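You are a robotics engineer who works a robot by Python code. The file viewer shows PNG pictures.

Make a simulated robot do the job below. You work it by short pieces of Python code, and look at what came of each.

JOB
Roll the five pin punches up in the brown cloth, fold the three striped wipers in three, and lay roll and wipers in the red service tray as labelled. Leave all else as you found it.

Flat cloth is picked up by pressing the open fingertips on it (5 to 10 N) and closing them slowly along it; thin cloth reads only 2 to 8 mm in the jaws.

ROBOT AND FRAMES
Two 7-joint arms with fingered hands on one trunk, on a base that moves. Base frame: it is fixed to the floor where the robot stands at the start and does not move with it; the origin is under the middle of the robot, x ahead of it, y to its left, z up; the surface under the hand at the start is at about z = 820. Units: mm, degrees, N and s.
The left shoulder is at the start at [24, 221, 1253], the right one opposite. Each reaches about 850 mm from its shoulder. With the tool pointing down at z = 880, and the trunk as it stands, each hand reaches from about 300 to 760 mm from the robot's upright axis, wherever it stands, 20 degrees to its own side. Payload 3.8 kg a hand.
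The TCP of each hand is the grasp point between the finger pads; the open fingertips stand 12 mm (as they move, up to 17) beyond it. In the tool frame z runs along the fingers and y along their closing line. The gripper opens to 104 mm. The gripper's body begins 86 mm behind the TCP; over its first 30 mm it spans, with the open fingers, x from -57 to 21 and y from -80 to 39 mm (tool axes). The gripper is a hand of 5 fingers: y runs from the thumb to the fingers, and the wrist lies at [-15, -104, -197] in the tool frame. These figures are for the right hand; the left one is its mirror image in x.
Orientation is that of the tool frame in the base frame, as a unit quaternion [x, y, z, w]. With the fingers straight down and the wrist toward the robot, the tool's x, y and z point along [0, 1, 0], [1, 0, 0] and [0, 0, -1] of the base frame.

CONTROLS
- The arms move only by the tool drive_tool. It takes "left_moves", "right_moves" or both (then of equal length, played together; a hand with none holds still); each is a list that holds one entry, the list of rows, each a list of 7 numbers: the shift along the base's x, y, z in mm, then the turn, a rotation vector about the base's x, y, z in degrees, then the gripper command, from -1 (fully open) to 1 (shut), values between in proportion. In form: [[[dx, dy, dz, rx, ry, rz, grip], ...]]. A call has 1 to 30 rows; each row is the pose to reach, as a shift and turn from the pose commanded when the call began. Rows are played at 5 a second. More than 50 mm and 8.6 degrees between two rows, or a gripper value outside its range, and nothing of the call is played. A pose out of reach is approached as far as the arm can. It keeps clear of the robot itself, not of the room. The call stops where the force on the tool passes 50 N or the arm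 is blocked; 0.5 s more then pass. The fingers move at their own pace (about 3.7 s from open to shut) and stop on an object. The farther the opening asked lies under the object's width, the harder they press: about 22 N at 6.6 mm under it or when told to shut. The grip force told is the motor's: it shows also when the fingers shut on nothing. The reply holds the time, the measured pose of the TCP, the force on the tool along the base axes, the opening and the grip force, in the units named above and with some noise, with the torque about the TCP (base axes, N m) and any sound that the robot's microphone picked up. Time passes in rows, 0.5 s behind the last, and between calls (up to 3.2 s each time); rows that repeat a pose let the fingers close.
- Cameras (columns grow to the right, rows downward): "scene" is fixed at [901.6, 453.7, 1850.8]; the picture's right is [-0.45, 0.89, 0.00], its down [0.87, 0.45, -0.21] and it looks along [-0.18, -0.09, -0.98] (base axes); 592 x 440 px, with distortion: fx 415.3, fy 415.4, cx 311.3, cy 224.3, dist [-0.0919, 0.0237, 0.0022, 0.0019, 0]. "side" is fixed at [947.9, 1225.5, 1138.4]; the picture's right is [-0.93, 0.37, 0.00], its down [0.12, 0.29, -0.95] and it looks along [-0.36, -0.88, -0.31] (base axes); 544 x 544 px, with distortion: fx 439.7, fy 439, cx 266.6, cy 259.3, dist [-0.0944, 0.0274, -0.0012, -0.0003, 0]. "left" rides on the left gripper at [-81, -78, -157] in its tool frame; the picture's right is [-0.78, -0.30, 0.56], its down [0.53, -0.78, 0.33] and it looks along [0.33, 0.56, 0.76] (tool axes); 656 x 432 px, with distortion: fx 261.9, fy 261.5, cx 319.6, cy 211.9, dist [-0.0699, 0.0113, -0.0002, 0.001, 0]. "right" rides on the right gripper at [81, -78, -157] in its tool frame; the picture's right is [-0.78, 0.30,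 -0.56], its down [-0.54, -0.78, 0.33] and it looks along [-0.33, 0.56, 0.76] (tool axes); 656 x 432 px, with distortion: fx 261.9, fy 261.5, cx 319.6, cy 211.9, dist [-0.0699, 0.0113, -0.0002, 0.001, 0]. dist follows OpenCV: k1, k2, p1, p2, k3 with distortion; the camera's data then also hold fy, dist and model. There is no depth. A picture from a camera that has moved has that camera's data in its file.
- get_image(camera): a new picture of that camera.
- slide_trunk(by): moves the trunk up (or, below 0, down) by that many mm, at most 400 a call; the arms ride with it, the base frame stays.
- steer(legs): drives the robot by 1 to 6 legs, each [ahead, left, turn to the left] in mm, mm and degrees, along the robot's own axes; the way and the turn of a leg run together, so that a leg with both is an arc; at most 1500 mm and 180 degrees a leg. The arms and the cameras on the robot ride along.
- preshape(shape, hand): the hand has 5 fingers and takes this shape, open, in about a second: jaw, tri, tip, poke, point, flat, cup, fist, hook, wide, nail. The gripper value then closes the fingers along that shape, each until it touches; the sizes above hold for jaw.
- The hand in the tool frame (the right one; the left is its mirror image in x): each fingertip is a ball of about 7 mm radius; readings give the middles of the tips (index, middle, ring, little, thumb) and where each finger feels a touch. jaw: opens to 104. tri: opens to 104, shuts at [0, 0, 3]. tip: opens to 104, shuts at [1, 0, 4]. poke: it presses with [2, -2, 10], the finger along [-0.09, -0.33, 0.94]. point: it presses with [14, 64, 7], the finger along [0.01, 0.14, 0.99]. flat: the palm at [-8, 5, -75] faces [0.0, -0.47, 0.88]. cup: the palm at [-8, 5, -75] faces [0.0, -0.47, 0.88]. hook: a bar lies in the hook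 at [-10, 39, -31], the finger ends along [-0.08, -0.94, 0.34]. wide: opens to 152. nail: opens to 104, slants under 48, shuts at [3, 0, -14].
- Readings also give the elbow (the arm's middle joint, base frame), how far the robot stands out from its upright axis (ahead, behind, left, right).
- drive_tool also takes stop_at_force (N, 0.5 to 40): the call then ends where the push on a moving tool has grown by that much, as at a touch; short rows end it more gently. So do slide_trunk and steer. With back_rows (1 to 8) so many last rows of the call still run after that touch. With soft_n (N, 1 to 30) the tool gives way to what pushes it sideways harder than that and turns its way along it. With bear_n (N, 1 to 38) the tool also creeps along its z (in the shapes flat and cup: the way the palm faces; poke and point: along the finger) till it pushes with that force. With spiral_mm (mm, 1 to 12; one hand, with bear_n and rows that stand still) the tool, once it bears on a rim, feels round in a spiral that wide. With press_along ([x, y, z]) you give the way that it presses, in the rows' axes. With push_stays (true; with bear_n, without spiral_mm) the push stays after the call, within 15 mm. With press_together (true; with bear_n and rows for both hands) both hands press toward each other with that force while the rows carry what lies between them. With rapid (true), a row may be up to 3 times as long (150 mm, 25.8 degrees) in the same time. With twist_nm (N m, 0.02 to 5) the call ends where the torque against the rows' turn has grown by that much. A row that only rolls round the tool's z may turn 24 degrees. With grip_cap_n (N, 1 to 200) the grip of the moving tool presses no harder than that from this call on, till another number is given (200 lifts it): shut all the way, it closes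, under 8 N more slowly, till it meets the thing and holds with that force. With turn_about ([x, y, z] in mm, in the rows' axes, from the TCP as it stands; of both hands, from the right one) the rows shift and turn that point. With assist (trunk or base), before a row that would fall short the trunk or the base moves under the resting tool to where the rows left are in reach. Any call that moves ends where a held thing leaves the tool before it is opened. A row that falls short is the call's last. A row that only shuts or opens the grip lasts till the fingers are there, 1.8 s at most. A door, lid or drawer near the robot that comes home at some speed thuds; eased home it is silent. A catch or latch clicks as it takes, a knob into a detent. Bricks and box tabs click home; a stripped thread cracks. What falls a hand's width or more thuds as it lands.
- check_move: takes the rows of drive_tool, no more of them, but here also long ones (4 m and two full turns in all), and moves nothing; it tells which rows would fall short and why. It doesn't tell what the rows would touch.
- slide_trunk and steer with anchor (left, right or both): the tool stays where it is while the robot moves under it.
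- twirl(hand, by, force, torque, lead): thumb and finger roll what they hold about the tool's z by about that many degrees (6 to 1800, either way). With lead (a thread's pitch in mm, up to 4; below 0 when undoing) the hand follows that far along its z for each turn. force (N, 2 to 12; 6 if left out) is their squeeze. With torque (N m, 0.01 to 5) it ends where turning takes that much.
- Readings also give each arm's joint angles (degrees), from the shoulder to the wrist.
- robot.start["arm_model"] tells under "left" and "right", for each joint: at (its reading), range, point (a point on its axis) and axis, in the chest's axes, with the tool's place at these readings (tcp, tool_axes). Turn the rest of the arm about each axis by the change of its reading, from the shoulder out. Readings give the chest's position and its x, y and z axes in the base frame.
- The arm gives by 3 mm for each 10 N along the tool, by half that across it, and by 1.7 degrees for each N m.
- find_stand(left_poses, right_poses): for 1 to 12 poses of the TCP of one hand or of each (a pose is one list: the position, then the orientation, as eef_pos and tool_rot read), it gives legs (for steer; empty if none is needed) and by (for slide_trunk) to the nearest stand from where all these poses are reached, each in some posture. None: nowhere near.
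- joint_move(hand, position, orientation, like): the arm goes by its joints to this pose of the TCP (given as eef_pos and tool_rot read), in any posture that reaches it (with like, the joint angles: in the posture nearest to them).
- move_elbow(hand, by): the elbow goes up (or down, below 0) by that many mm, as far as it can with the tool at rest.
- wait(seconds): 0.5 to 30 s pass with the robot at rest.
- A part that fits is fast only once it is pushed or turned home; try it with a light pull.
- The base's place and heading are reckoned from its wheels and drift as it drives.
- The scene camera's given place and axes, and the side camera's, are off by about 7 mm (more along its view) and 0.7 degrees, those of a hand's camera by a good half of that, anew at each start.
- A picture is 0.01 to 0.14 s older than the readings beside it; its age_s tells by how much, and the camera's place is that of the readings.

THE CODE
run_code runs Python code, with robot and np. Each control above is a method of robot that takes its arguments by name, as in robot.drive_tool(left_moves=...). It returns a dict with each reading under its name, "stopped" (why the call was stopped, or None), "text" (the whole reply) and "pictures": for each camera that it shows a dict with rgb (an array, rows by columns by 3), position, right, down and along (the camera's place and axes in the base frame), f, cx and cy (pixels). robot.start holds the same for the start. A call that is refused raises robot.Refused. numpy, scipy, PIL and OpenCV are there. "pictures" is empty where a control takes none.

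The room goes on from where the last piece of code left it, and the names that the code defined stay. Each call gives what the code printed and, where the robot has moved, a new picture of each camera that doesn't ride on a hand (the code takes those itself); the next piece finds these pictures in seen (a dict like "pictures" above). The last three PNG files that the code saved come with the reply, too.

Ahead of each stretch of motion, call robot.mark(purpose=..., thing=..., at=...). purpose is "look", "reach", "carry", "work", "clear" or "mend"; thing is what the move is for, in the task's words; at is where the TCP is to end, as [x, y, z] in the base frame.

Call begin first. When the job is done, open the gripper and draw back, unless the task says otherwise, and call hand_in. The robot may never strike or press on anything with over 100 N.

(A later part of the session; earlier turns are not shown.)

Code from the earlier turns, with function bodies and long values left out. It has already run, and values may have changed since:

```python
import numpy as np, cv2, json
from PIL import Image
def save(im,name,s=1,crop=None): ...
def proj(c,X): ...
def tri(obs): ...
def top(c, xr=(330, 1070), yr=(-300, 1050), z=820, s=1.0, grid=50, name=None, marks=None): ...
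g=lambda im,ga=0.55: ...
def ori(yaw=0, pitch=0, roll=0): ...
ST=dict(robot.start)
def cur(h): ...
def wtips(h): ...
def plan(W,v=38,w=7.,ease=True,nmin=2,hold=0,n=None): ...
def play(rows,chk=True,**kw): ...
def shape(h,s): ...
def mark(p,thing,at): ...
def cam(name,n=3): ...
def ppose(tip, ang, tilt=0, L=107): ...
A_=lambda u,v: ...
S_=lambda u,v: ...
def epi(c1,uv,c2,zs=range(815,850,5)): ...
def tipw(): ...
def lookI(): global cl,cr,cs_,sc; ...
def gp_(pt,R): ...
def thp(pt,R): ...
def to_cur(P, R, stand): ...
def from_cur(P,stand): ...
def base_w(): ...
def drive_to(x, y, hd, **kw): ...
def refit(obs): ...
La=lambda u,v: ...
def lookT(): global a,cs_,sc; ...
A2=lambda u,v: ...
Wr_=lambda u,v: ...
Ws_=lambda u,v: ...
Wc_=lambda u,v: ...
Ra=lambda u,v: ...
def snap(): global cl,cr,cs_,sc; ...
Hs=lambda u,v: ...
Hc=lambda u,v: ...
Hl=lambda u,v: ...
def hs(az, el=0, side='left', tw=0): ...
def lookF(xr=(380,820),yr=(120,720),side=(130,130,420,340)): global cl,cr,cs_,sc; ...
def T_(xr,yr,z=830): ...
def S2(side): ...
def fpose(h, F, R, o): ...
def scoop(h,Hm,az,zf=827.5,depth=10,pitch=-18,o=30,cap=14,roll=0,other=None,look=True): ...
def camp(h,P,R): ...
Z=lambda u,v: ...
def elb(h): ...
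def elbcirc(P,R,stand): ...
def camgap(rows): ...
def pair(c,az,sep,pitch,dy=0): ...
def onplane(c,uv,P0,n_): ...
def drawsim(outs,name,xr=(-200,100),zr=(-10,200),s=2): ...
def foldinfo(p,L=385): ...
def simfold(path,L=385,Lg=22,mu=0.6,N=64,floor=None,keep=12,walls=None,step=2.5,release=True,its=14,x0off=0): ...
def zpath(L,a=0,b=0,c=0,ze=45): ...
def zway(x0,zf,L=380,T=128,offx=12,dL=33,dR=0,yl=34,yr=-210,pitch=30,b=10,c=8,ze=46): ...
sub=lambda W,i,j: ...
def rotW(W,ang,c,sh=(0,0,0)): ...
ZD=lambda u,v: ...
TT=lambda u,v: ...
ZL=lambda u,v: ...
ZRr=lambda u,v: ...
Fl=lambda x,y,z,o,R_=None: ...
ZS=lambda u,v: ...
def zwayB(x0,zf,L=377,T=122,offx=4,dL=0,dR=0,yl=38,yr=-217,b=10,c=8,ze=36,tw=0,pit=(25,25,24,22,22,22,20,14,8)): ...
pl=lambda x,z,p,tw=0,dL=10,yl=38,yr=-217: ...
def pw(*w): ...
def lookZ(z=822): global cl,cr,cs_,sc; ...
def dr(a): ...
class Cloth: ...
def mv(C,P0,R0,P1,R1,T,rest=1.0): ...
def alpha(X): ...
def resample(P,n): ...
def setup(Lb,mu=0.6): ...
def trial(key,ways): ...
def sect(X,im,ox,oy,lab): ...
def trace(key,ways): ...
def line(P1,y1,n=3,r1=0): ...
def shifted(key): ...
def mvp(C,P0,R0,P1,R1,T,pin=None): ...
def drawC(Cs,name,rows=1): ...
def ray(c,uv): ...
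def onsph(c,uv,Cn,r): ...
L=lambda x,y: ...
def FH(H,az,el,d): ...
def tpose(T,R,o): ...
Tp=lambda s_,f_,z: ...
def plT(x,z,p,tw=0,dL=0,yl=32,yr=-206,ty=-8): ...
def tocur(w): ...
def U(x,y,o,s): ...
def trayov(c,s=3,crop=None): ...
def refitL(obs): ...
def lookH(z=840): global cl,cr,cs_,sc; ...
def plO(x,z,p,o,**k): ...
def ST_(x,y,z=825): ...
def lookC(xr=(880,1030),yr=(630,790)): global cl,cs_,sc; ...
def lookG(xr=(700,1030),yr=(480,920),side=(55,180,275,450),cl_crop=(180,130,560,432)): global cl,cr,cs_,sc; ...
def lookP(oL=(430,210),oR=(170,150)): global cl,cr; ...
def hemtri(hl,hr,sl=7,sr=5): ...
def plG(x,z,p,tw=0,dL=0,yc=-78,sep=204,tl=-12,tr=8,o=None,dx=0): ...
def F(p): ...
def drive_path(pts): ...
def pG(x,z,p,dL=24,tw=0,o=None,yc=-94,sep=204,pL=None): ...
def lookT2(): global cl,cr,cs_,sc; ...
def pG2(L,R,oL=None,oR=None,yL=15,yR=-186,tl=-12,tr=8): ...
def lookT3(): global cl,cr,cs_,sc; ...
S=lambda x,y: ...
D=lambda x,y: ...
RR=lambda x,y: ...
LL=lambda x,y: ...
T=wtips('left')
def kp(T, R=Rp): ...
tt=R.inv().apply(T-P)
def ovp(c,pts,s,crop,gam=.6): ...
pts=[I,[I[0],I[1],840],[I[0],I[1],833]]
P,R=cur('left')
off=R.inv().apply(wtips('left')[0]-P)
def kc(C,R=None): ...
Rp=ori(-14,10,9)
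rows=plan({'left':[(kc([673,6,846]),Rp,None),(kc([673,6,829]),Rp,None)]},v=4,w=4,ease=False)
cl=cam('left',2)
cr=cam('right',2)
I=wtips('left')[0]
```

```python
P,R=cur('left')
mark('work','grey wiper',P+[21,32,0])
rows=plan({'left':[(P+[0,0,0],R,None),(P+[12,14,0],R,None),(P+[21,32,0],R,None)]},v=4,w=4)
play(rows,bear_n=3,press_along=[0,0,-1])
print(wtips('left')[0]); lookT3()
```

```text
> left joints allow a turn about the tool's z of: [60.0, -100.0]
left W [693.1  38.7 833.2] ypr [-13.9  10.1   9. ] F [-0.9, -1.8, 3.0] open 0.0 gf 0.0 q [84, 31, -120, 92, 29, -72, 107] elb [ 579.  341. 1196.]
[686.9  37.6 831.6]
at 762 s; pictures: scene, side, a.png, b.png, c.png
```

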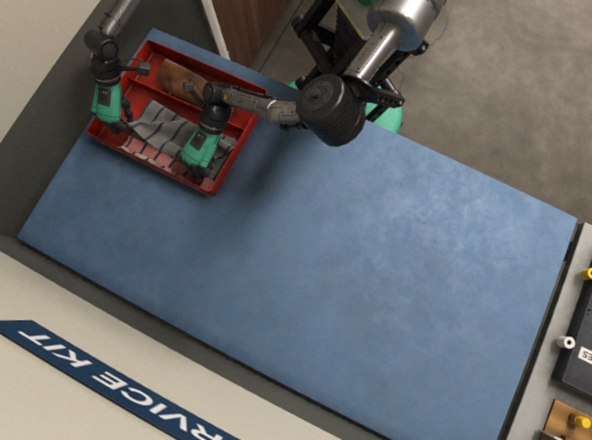

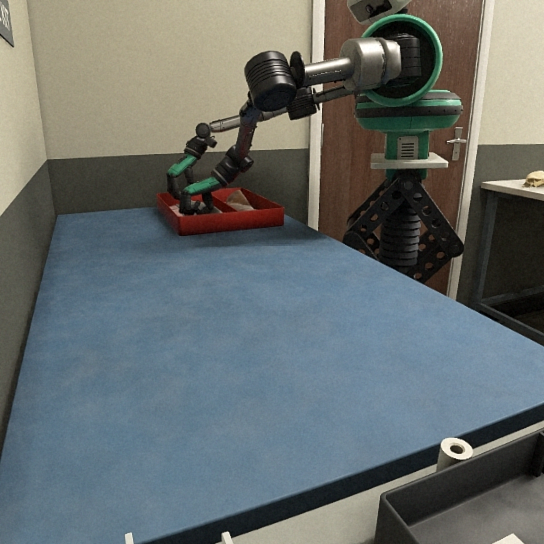

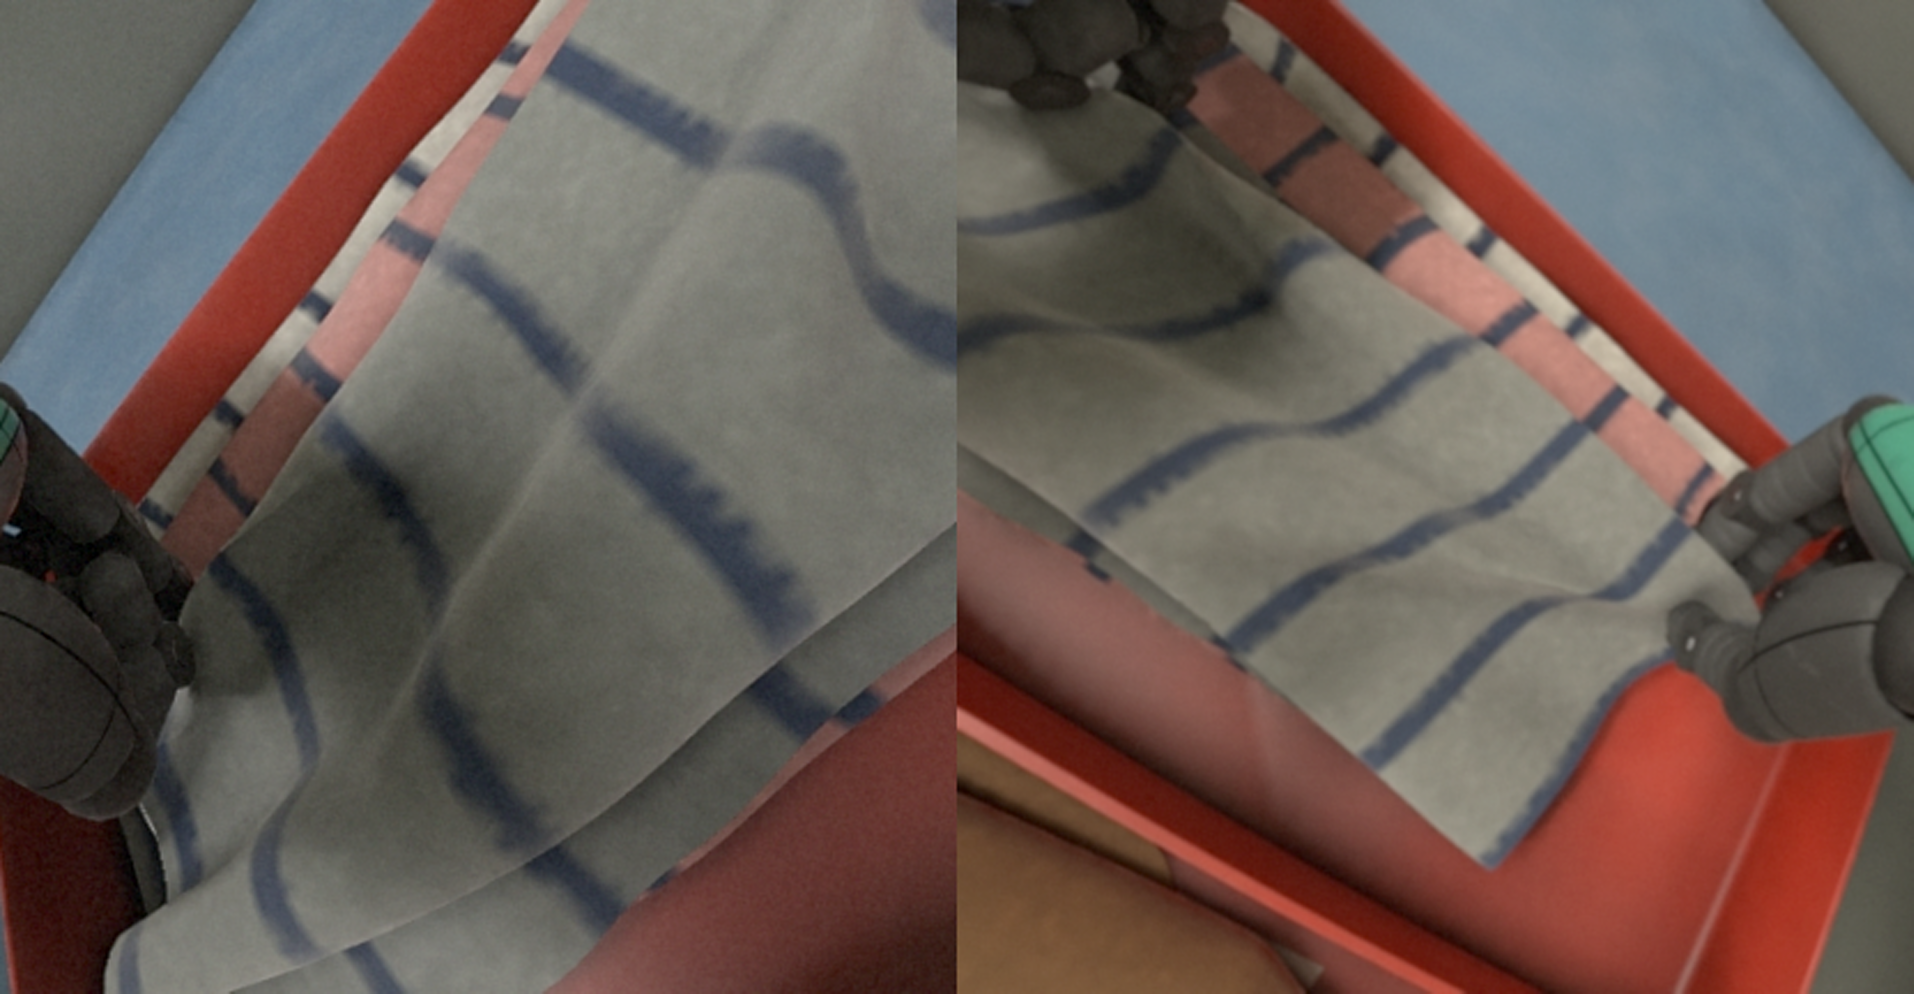

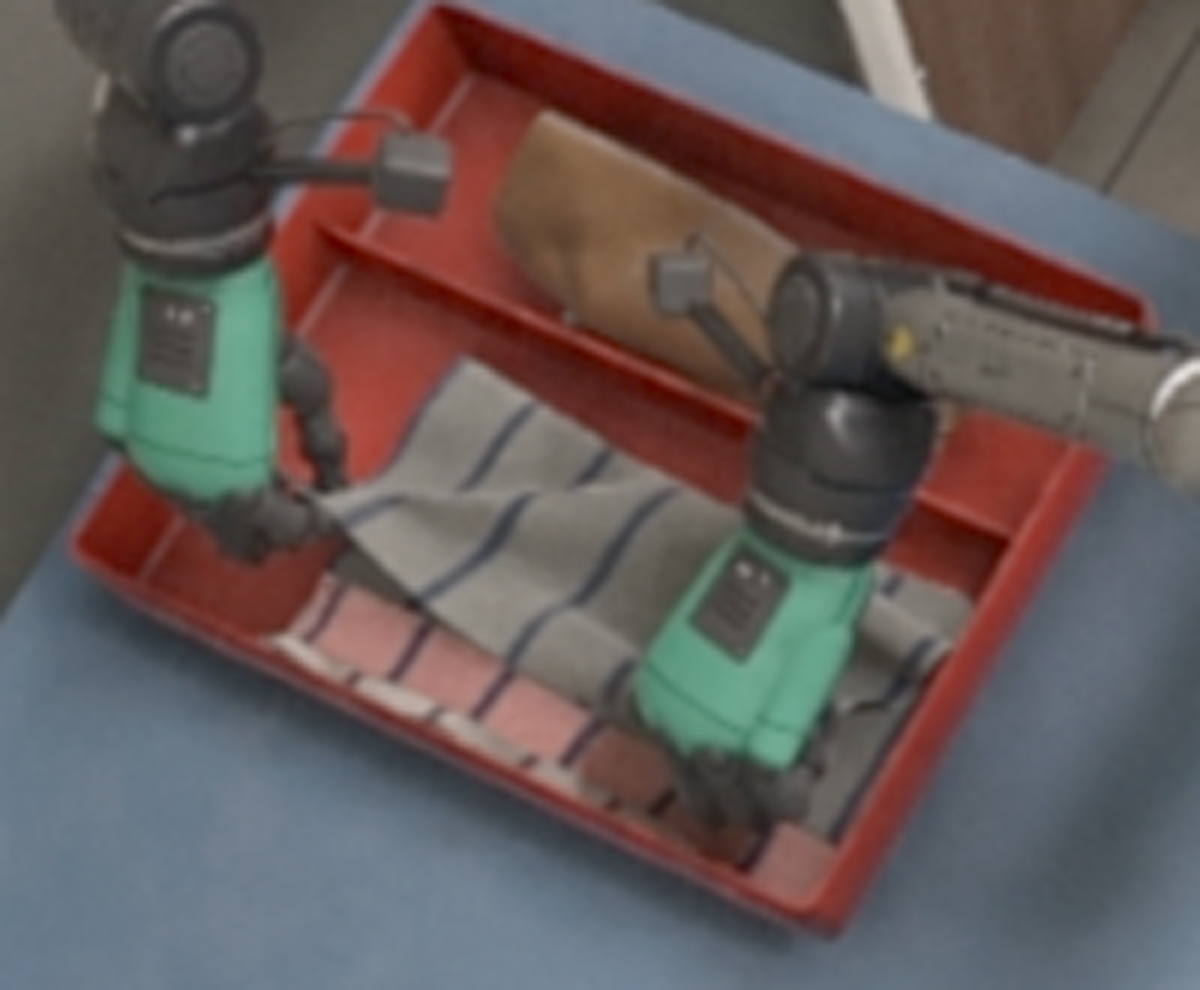

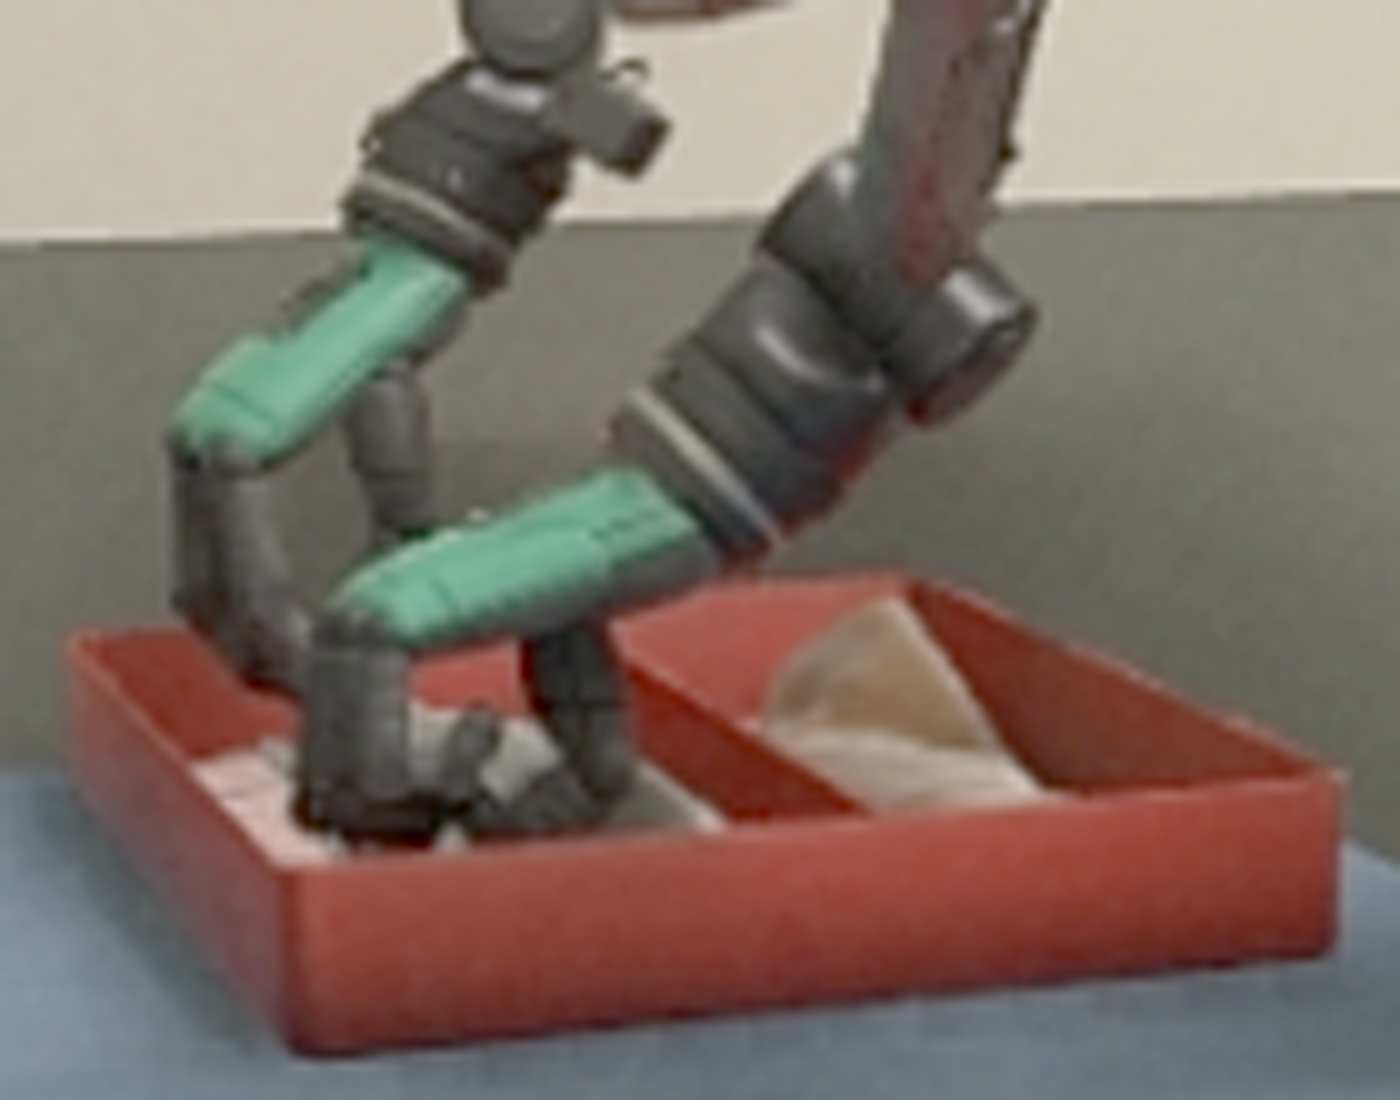

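```python
P,R=cur('left')
mark('mend','stack of wipers',[666,2,834])
rows=plan({'left':[([680,21,P[2]],R,None),([666,2,P[2]],R,None)]},v=4.5,w=4); print(camgap(rows))
play(rows,bear_n=3,press_along=[0,0,-1])
print(wtips('left')[0])
P,R=cur('left')
mark('clear','grey wiper',[660,20,880])
rows=plan({'left':[(P+[1,1,14],R,None),([660,22,880],ori(-14,12,3),None)]},v=12,w=4); print(camgap(rows))
play(rows)
lookT3()
```

```text
(array([110., 109., 107., 105., 104., 103., 102., 101., 100., 100.,  99.,  99.]), array([229., 225., 222., 218., 214., 211., 207., 204., 200., 196., 193., 192.]))
  > left joints allow a turn about the tool's z of: [70.0, -90.0]
left W [666.5   2.7 833.4] ypr [-13.7  10.2   9.1] F [0.7, -0.3, 2.7] open 0.0 gf 0.0 q [82, 25, -117, 89, 30, -76, 107] elb [ 571.  310. 1185.]
[660.1   0.6 832.1]
(array([ 96.,  90.,  87.,  91.,  98., 102.]), array([192., 192., 194., 199., 207., 210.]))
  > left joints allow a turn about the tool's z of: [70.0, -100.0]
left W [660.3  22.2 878.8] ypr [-14.1  11.9   3.1] F [0.0, -0.4, 0.0] open 0.0 gf 0.0 q [87, 34, -116, 103, 27, -77, 111] elb [ 583.  356. 1209.]
at 766 s; pictures: scene, side, a.png, b.png, c.png
```

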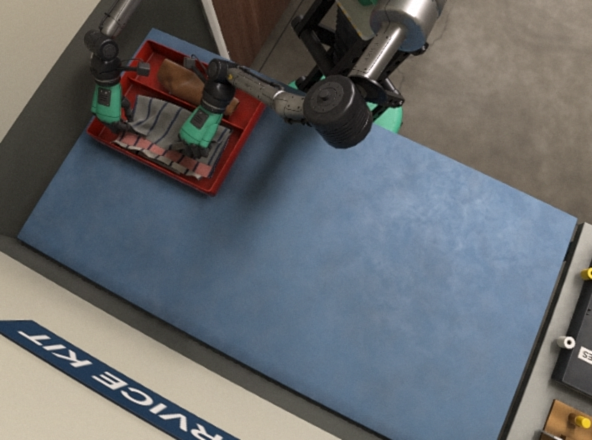

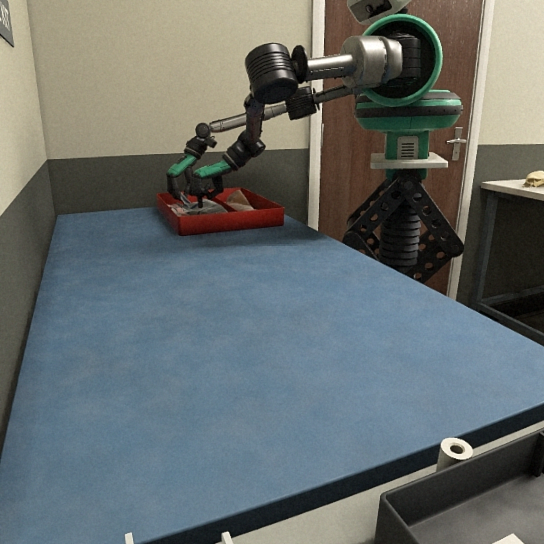

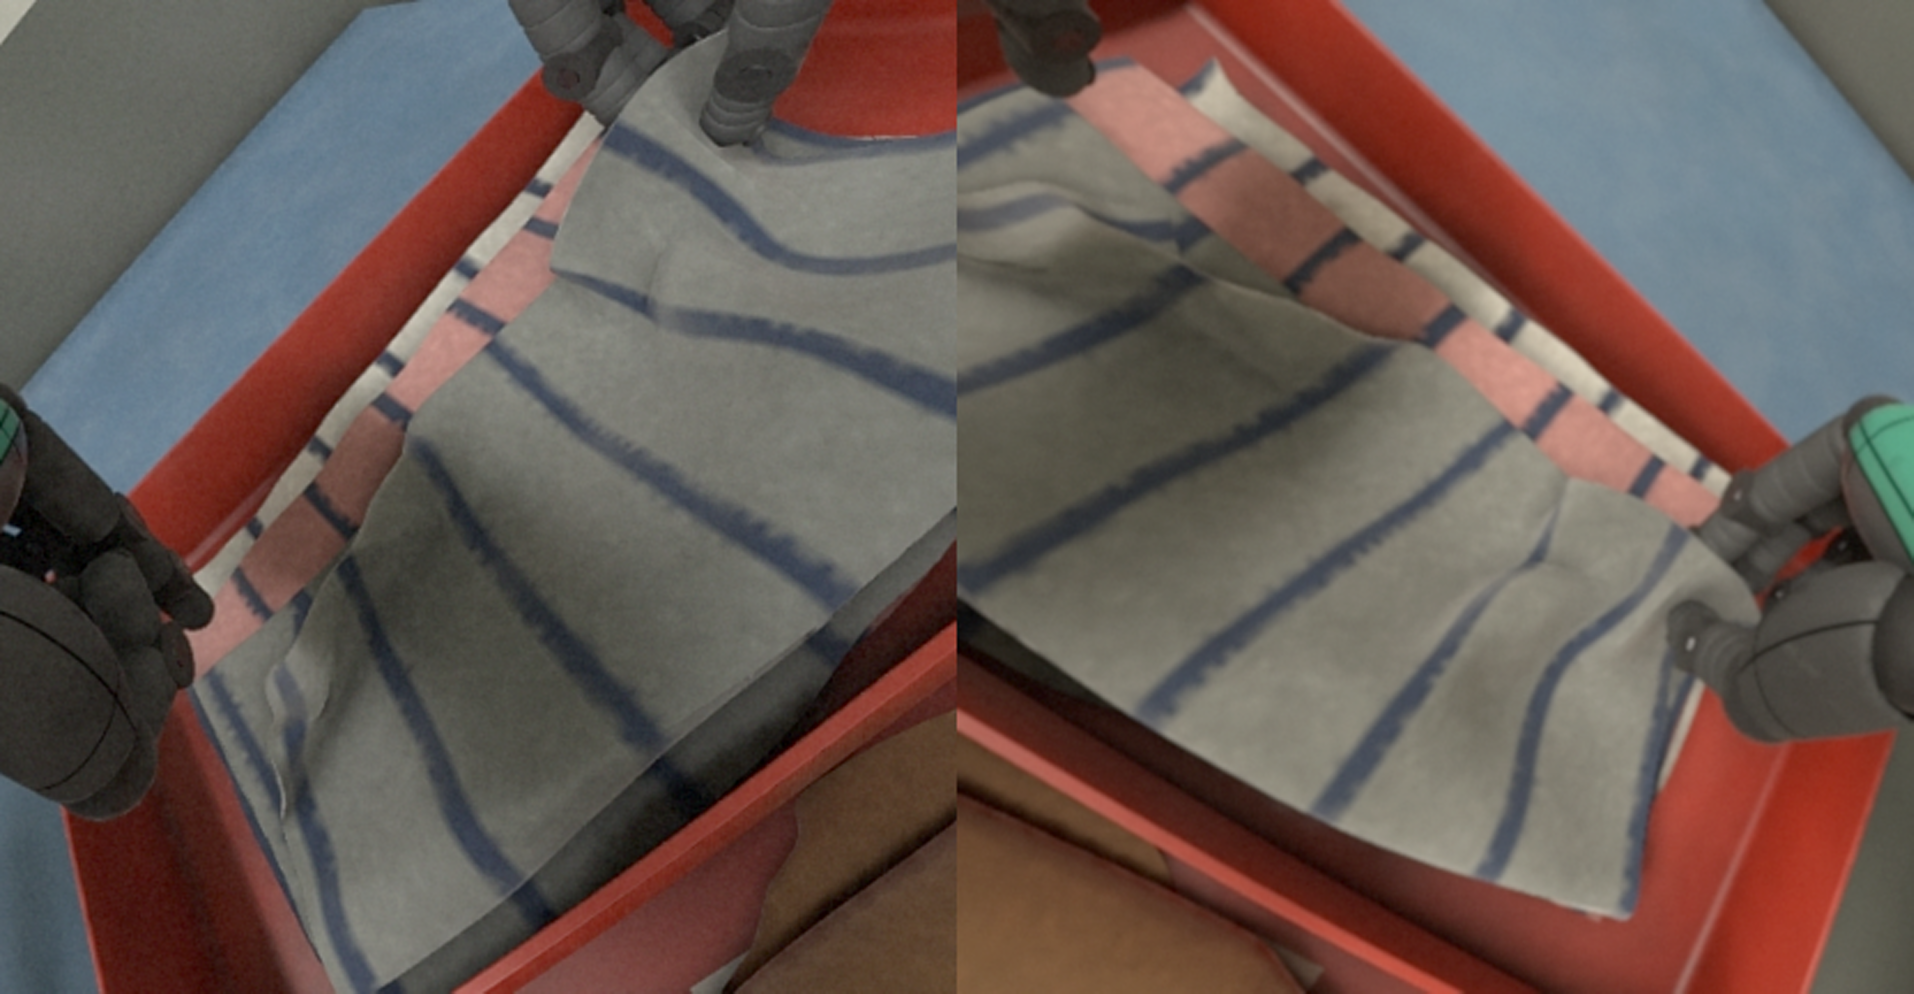

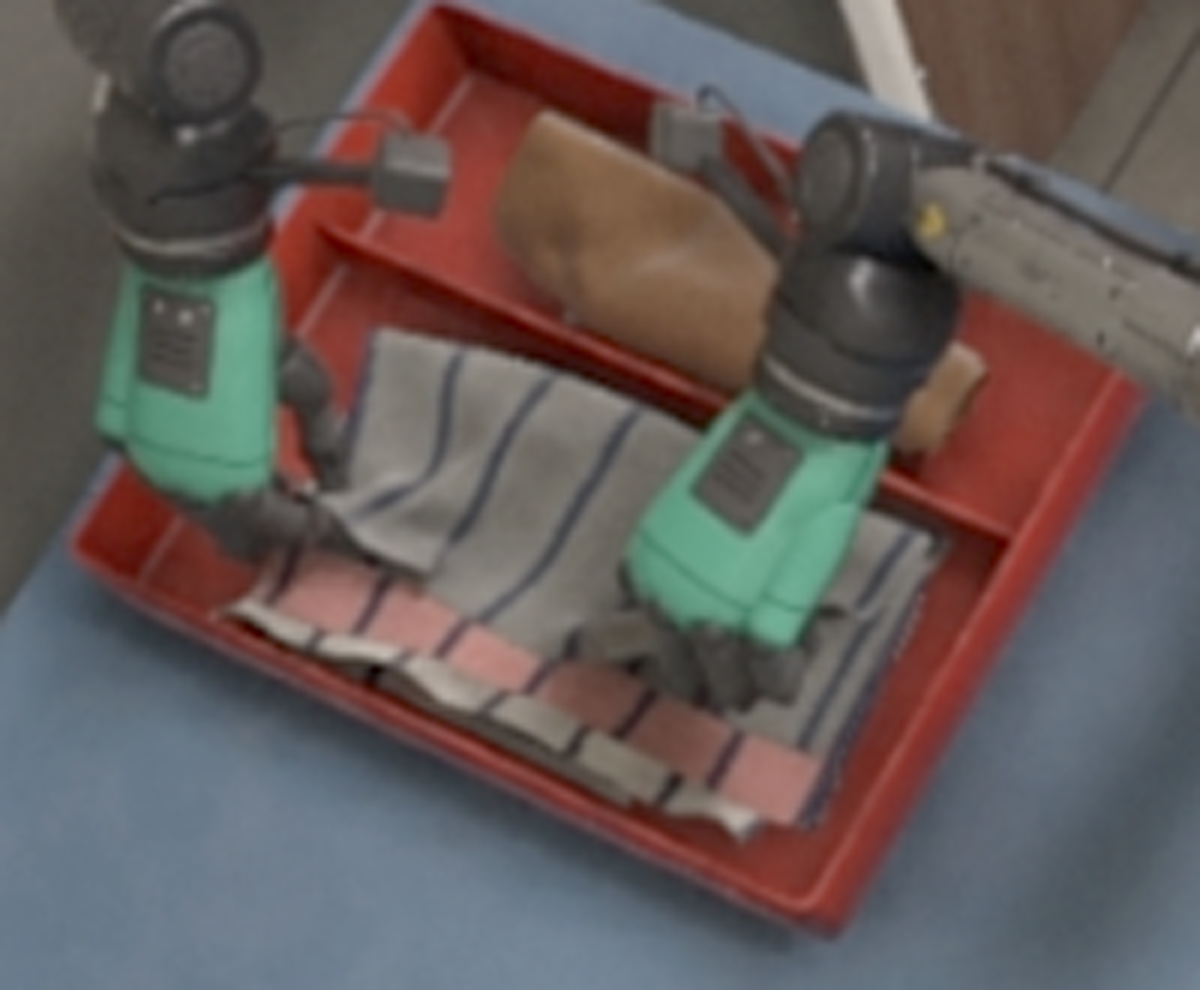

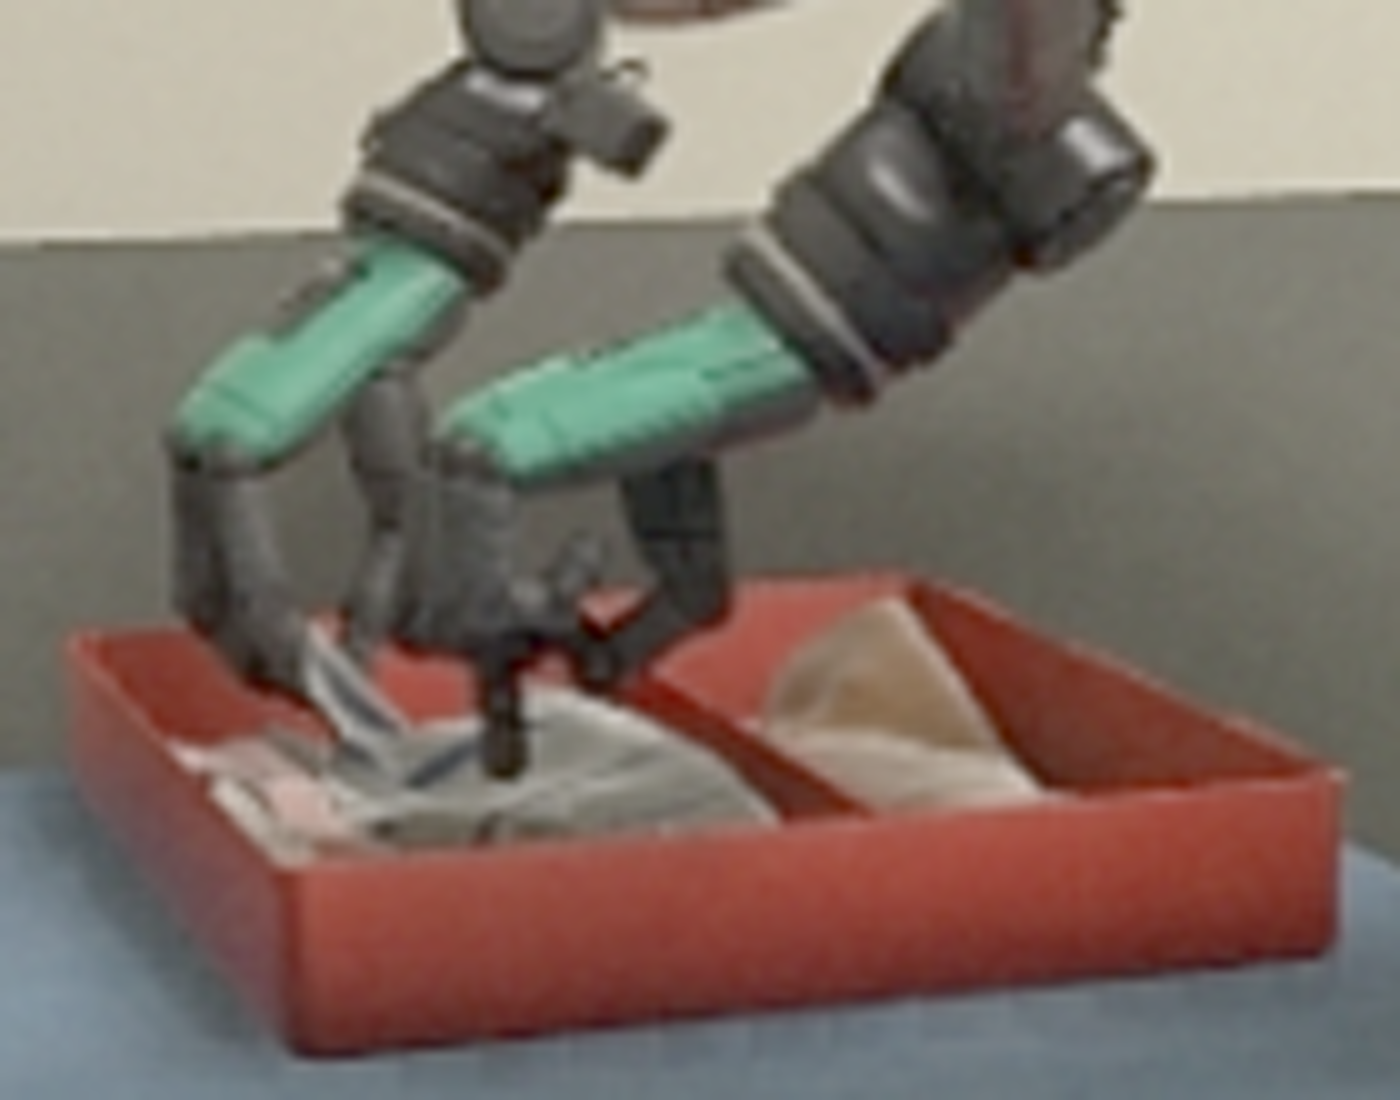

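```python
cl=cam('left',5); cr=cam('right',5)
save(g(cl['rgb'],.55),'a.png',7,crop=(300,170,500,400)); save(g(cr['rgb'],.55),'b.png',7,crop=(0,10,210,230))
A=top(dict(cl,rgb=g(cl['rgb'],.6)),xr=(540,760),yr=(-260,110),z=838,s=3.6,grid=20)
B=top(dict(cr,rgb=g(cr['rgb'],.6)),xr=(540,760),yr=(-260,110),z=838,s=3.6,grid=20)
Image.fromarray(np.vstack([A,B])).save('c.png')
```

```text
at 766 s; pictures: a.png, b.png, c.png
```

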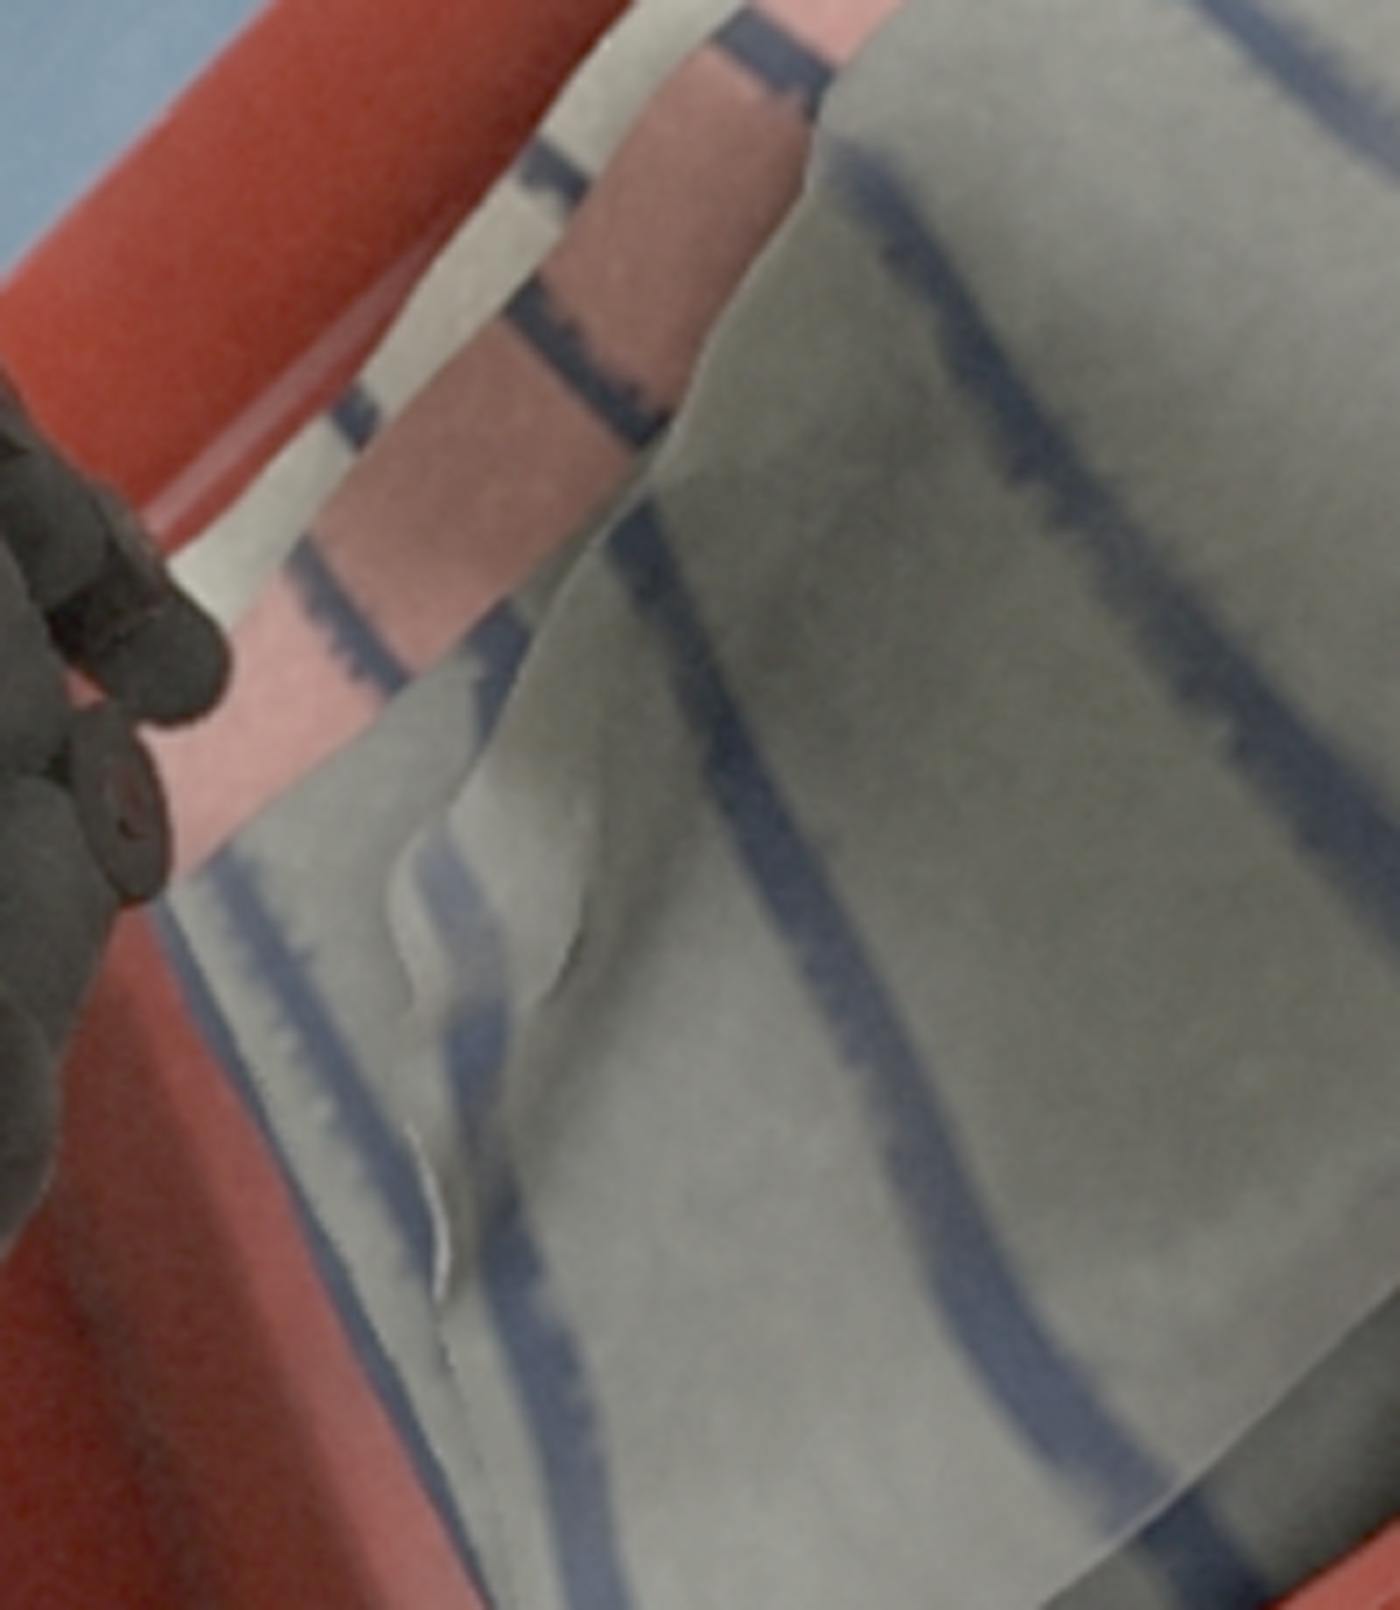

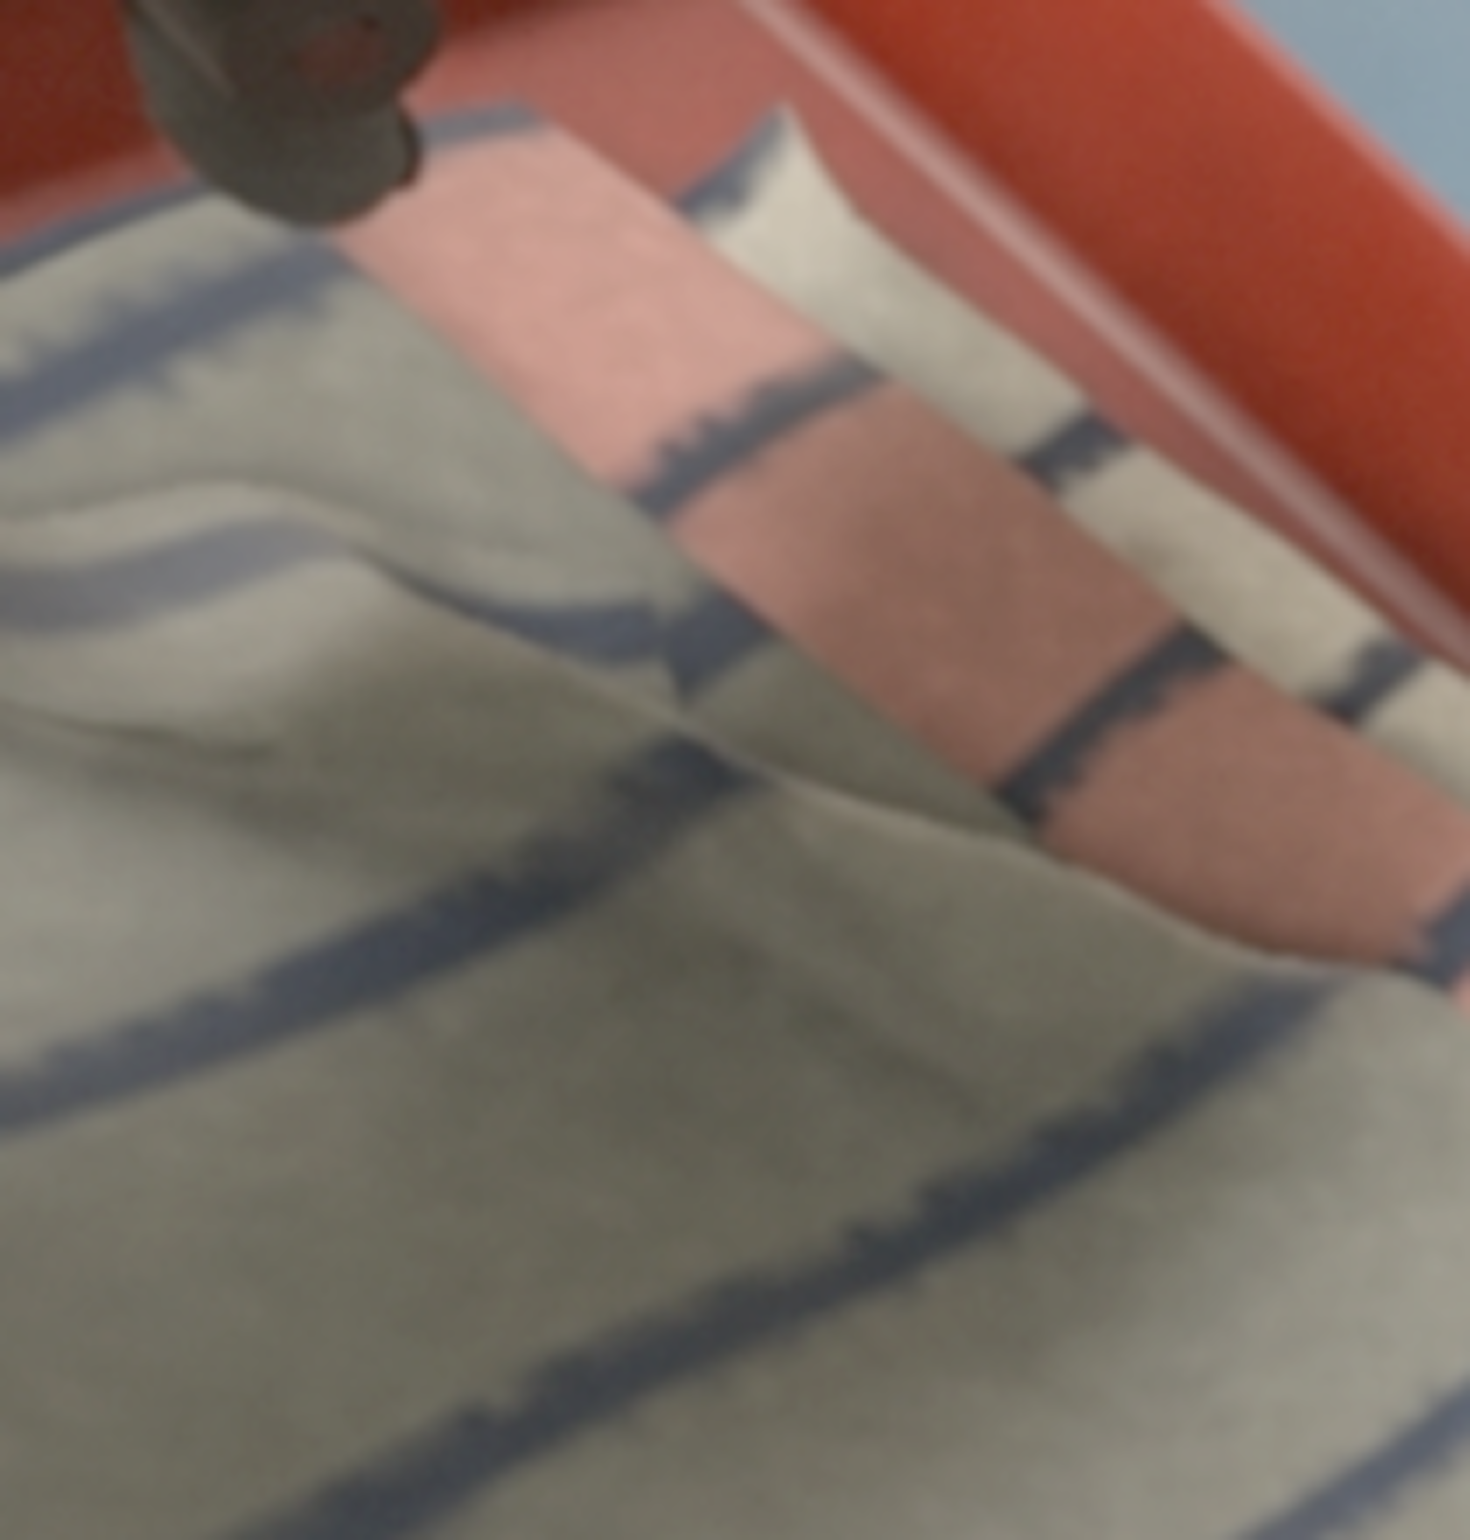

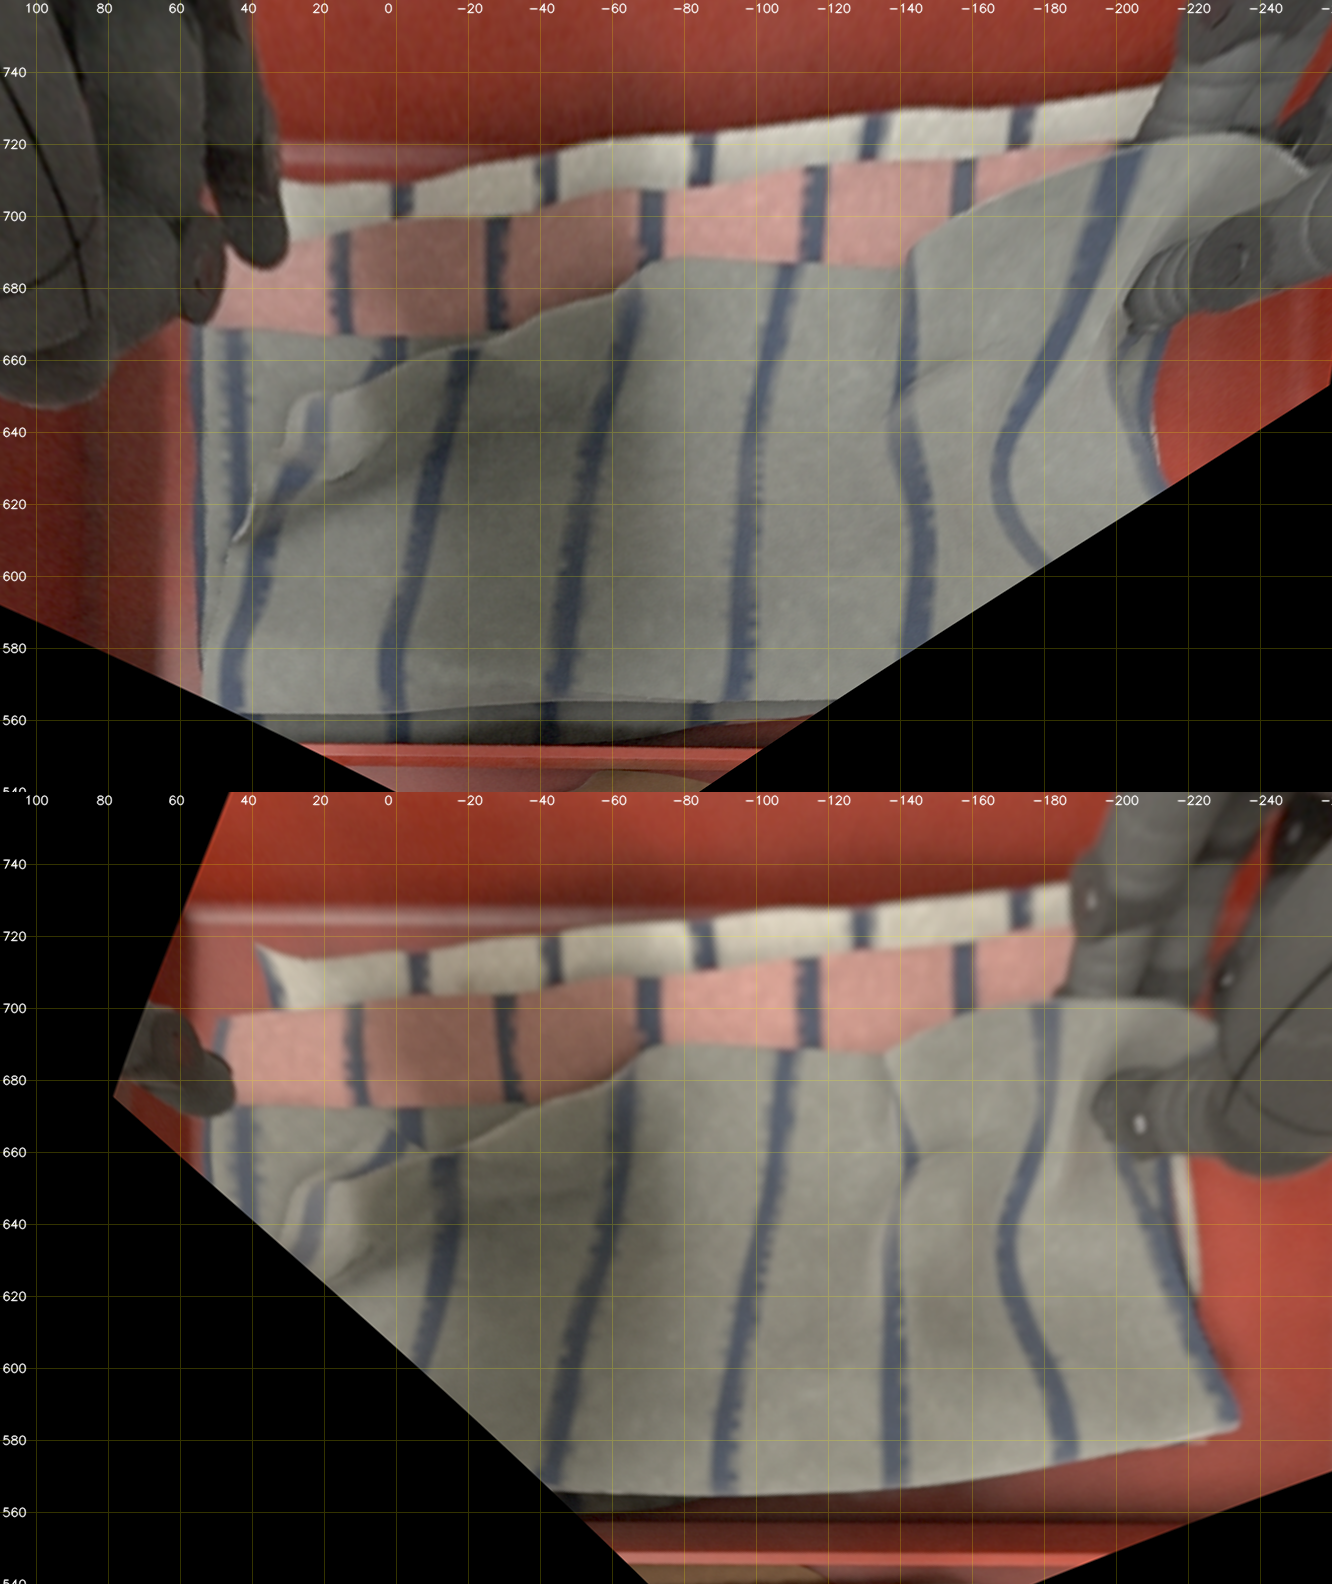

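```python
L7=lambda x,y:(cl,U(x,y,(300,170),7)); R7=lambda x,y:(cr,U(x,y,(0,10),7))
for nm,l_,r_ in [('crest s0',(440,825),(325,535)),('crest edge',(392,880),(230,482)),('crest s1',(632,510),(720,755)),('tip',(462,665),(655,590)),('s0 end',(485,672),(665,630)),('s2 hem',(835,140),(1295,975)),('fold1 s1',(495,610),(745,615)),('fold1 s0',(222,858),(325,240)),('pink s1 hem',(298,555),(865,362)),('s0 valley',(478,1020),(20,605))]:
    print(nm,tri([L7(*l_),R7(*r_)]))
sc=cam('scene',4); cs_=cam('side',4)
print('pink s1 hem',tri([S(712,785),R7(865,362)]), tri([S(712,785),L7(298,555)]))
```

```text
crest s0 (array([650.8,  19.5, 838.1]), [array([-1.2, -0.2]), array([0.2, 1.6])])
crest edge (array([649.4,  27.5, 838.1]), [array([-0.7, -0.1]), array([0.2, 1. ])])
crest s1 (array([654.2, -21.4, 851.3]), [array([-1.3, -0.2]), array([0.1, 1.6])])
tip (array([671.5,   8.7, 827.4]), [array([0.1, 0. ]), array([-0. , -0.1])])
s0 end (array([670.6,   7.4, 823.8]), [array([0.6, 0.1]), array([-0.1, -0.7])])
s2 hem (array([676.2, -65.2, 845.2]), [array([-1.7, -0.2]), array([-0. ,  1.9])])
fold1 s1 (array([675.4,   1.9, 826.7]), [array([-0.8, -0.1]), array([0.1, 1. ])])
fold1 s0 (array([675.5,  50.2, 828.8]), [array([-1.4, -0.3]), array([0.4, 2.1])])
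pink s1 hem (array([708.5,  20.8, 823.1]), [array([-0.8, -0.1]), array([0.1, 1.1])])
s0 valley (array([631. ,  27.8, 835.7]), [array([-0.4, -0.1]), array([0.1, 0.5])])
pink s1 hem (array([704.4,  16.3, 831.3]), [array([-0.1,  0.1]), array([-0.5,  0. ])]) (array([703. ,  17.1, 829.3]), [array([ 0.6, -0. ]), array([ 0.3, -1.6])])
at 766 s; pictures: none, as the robot has not moved
```

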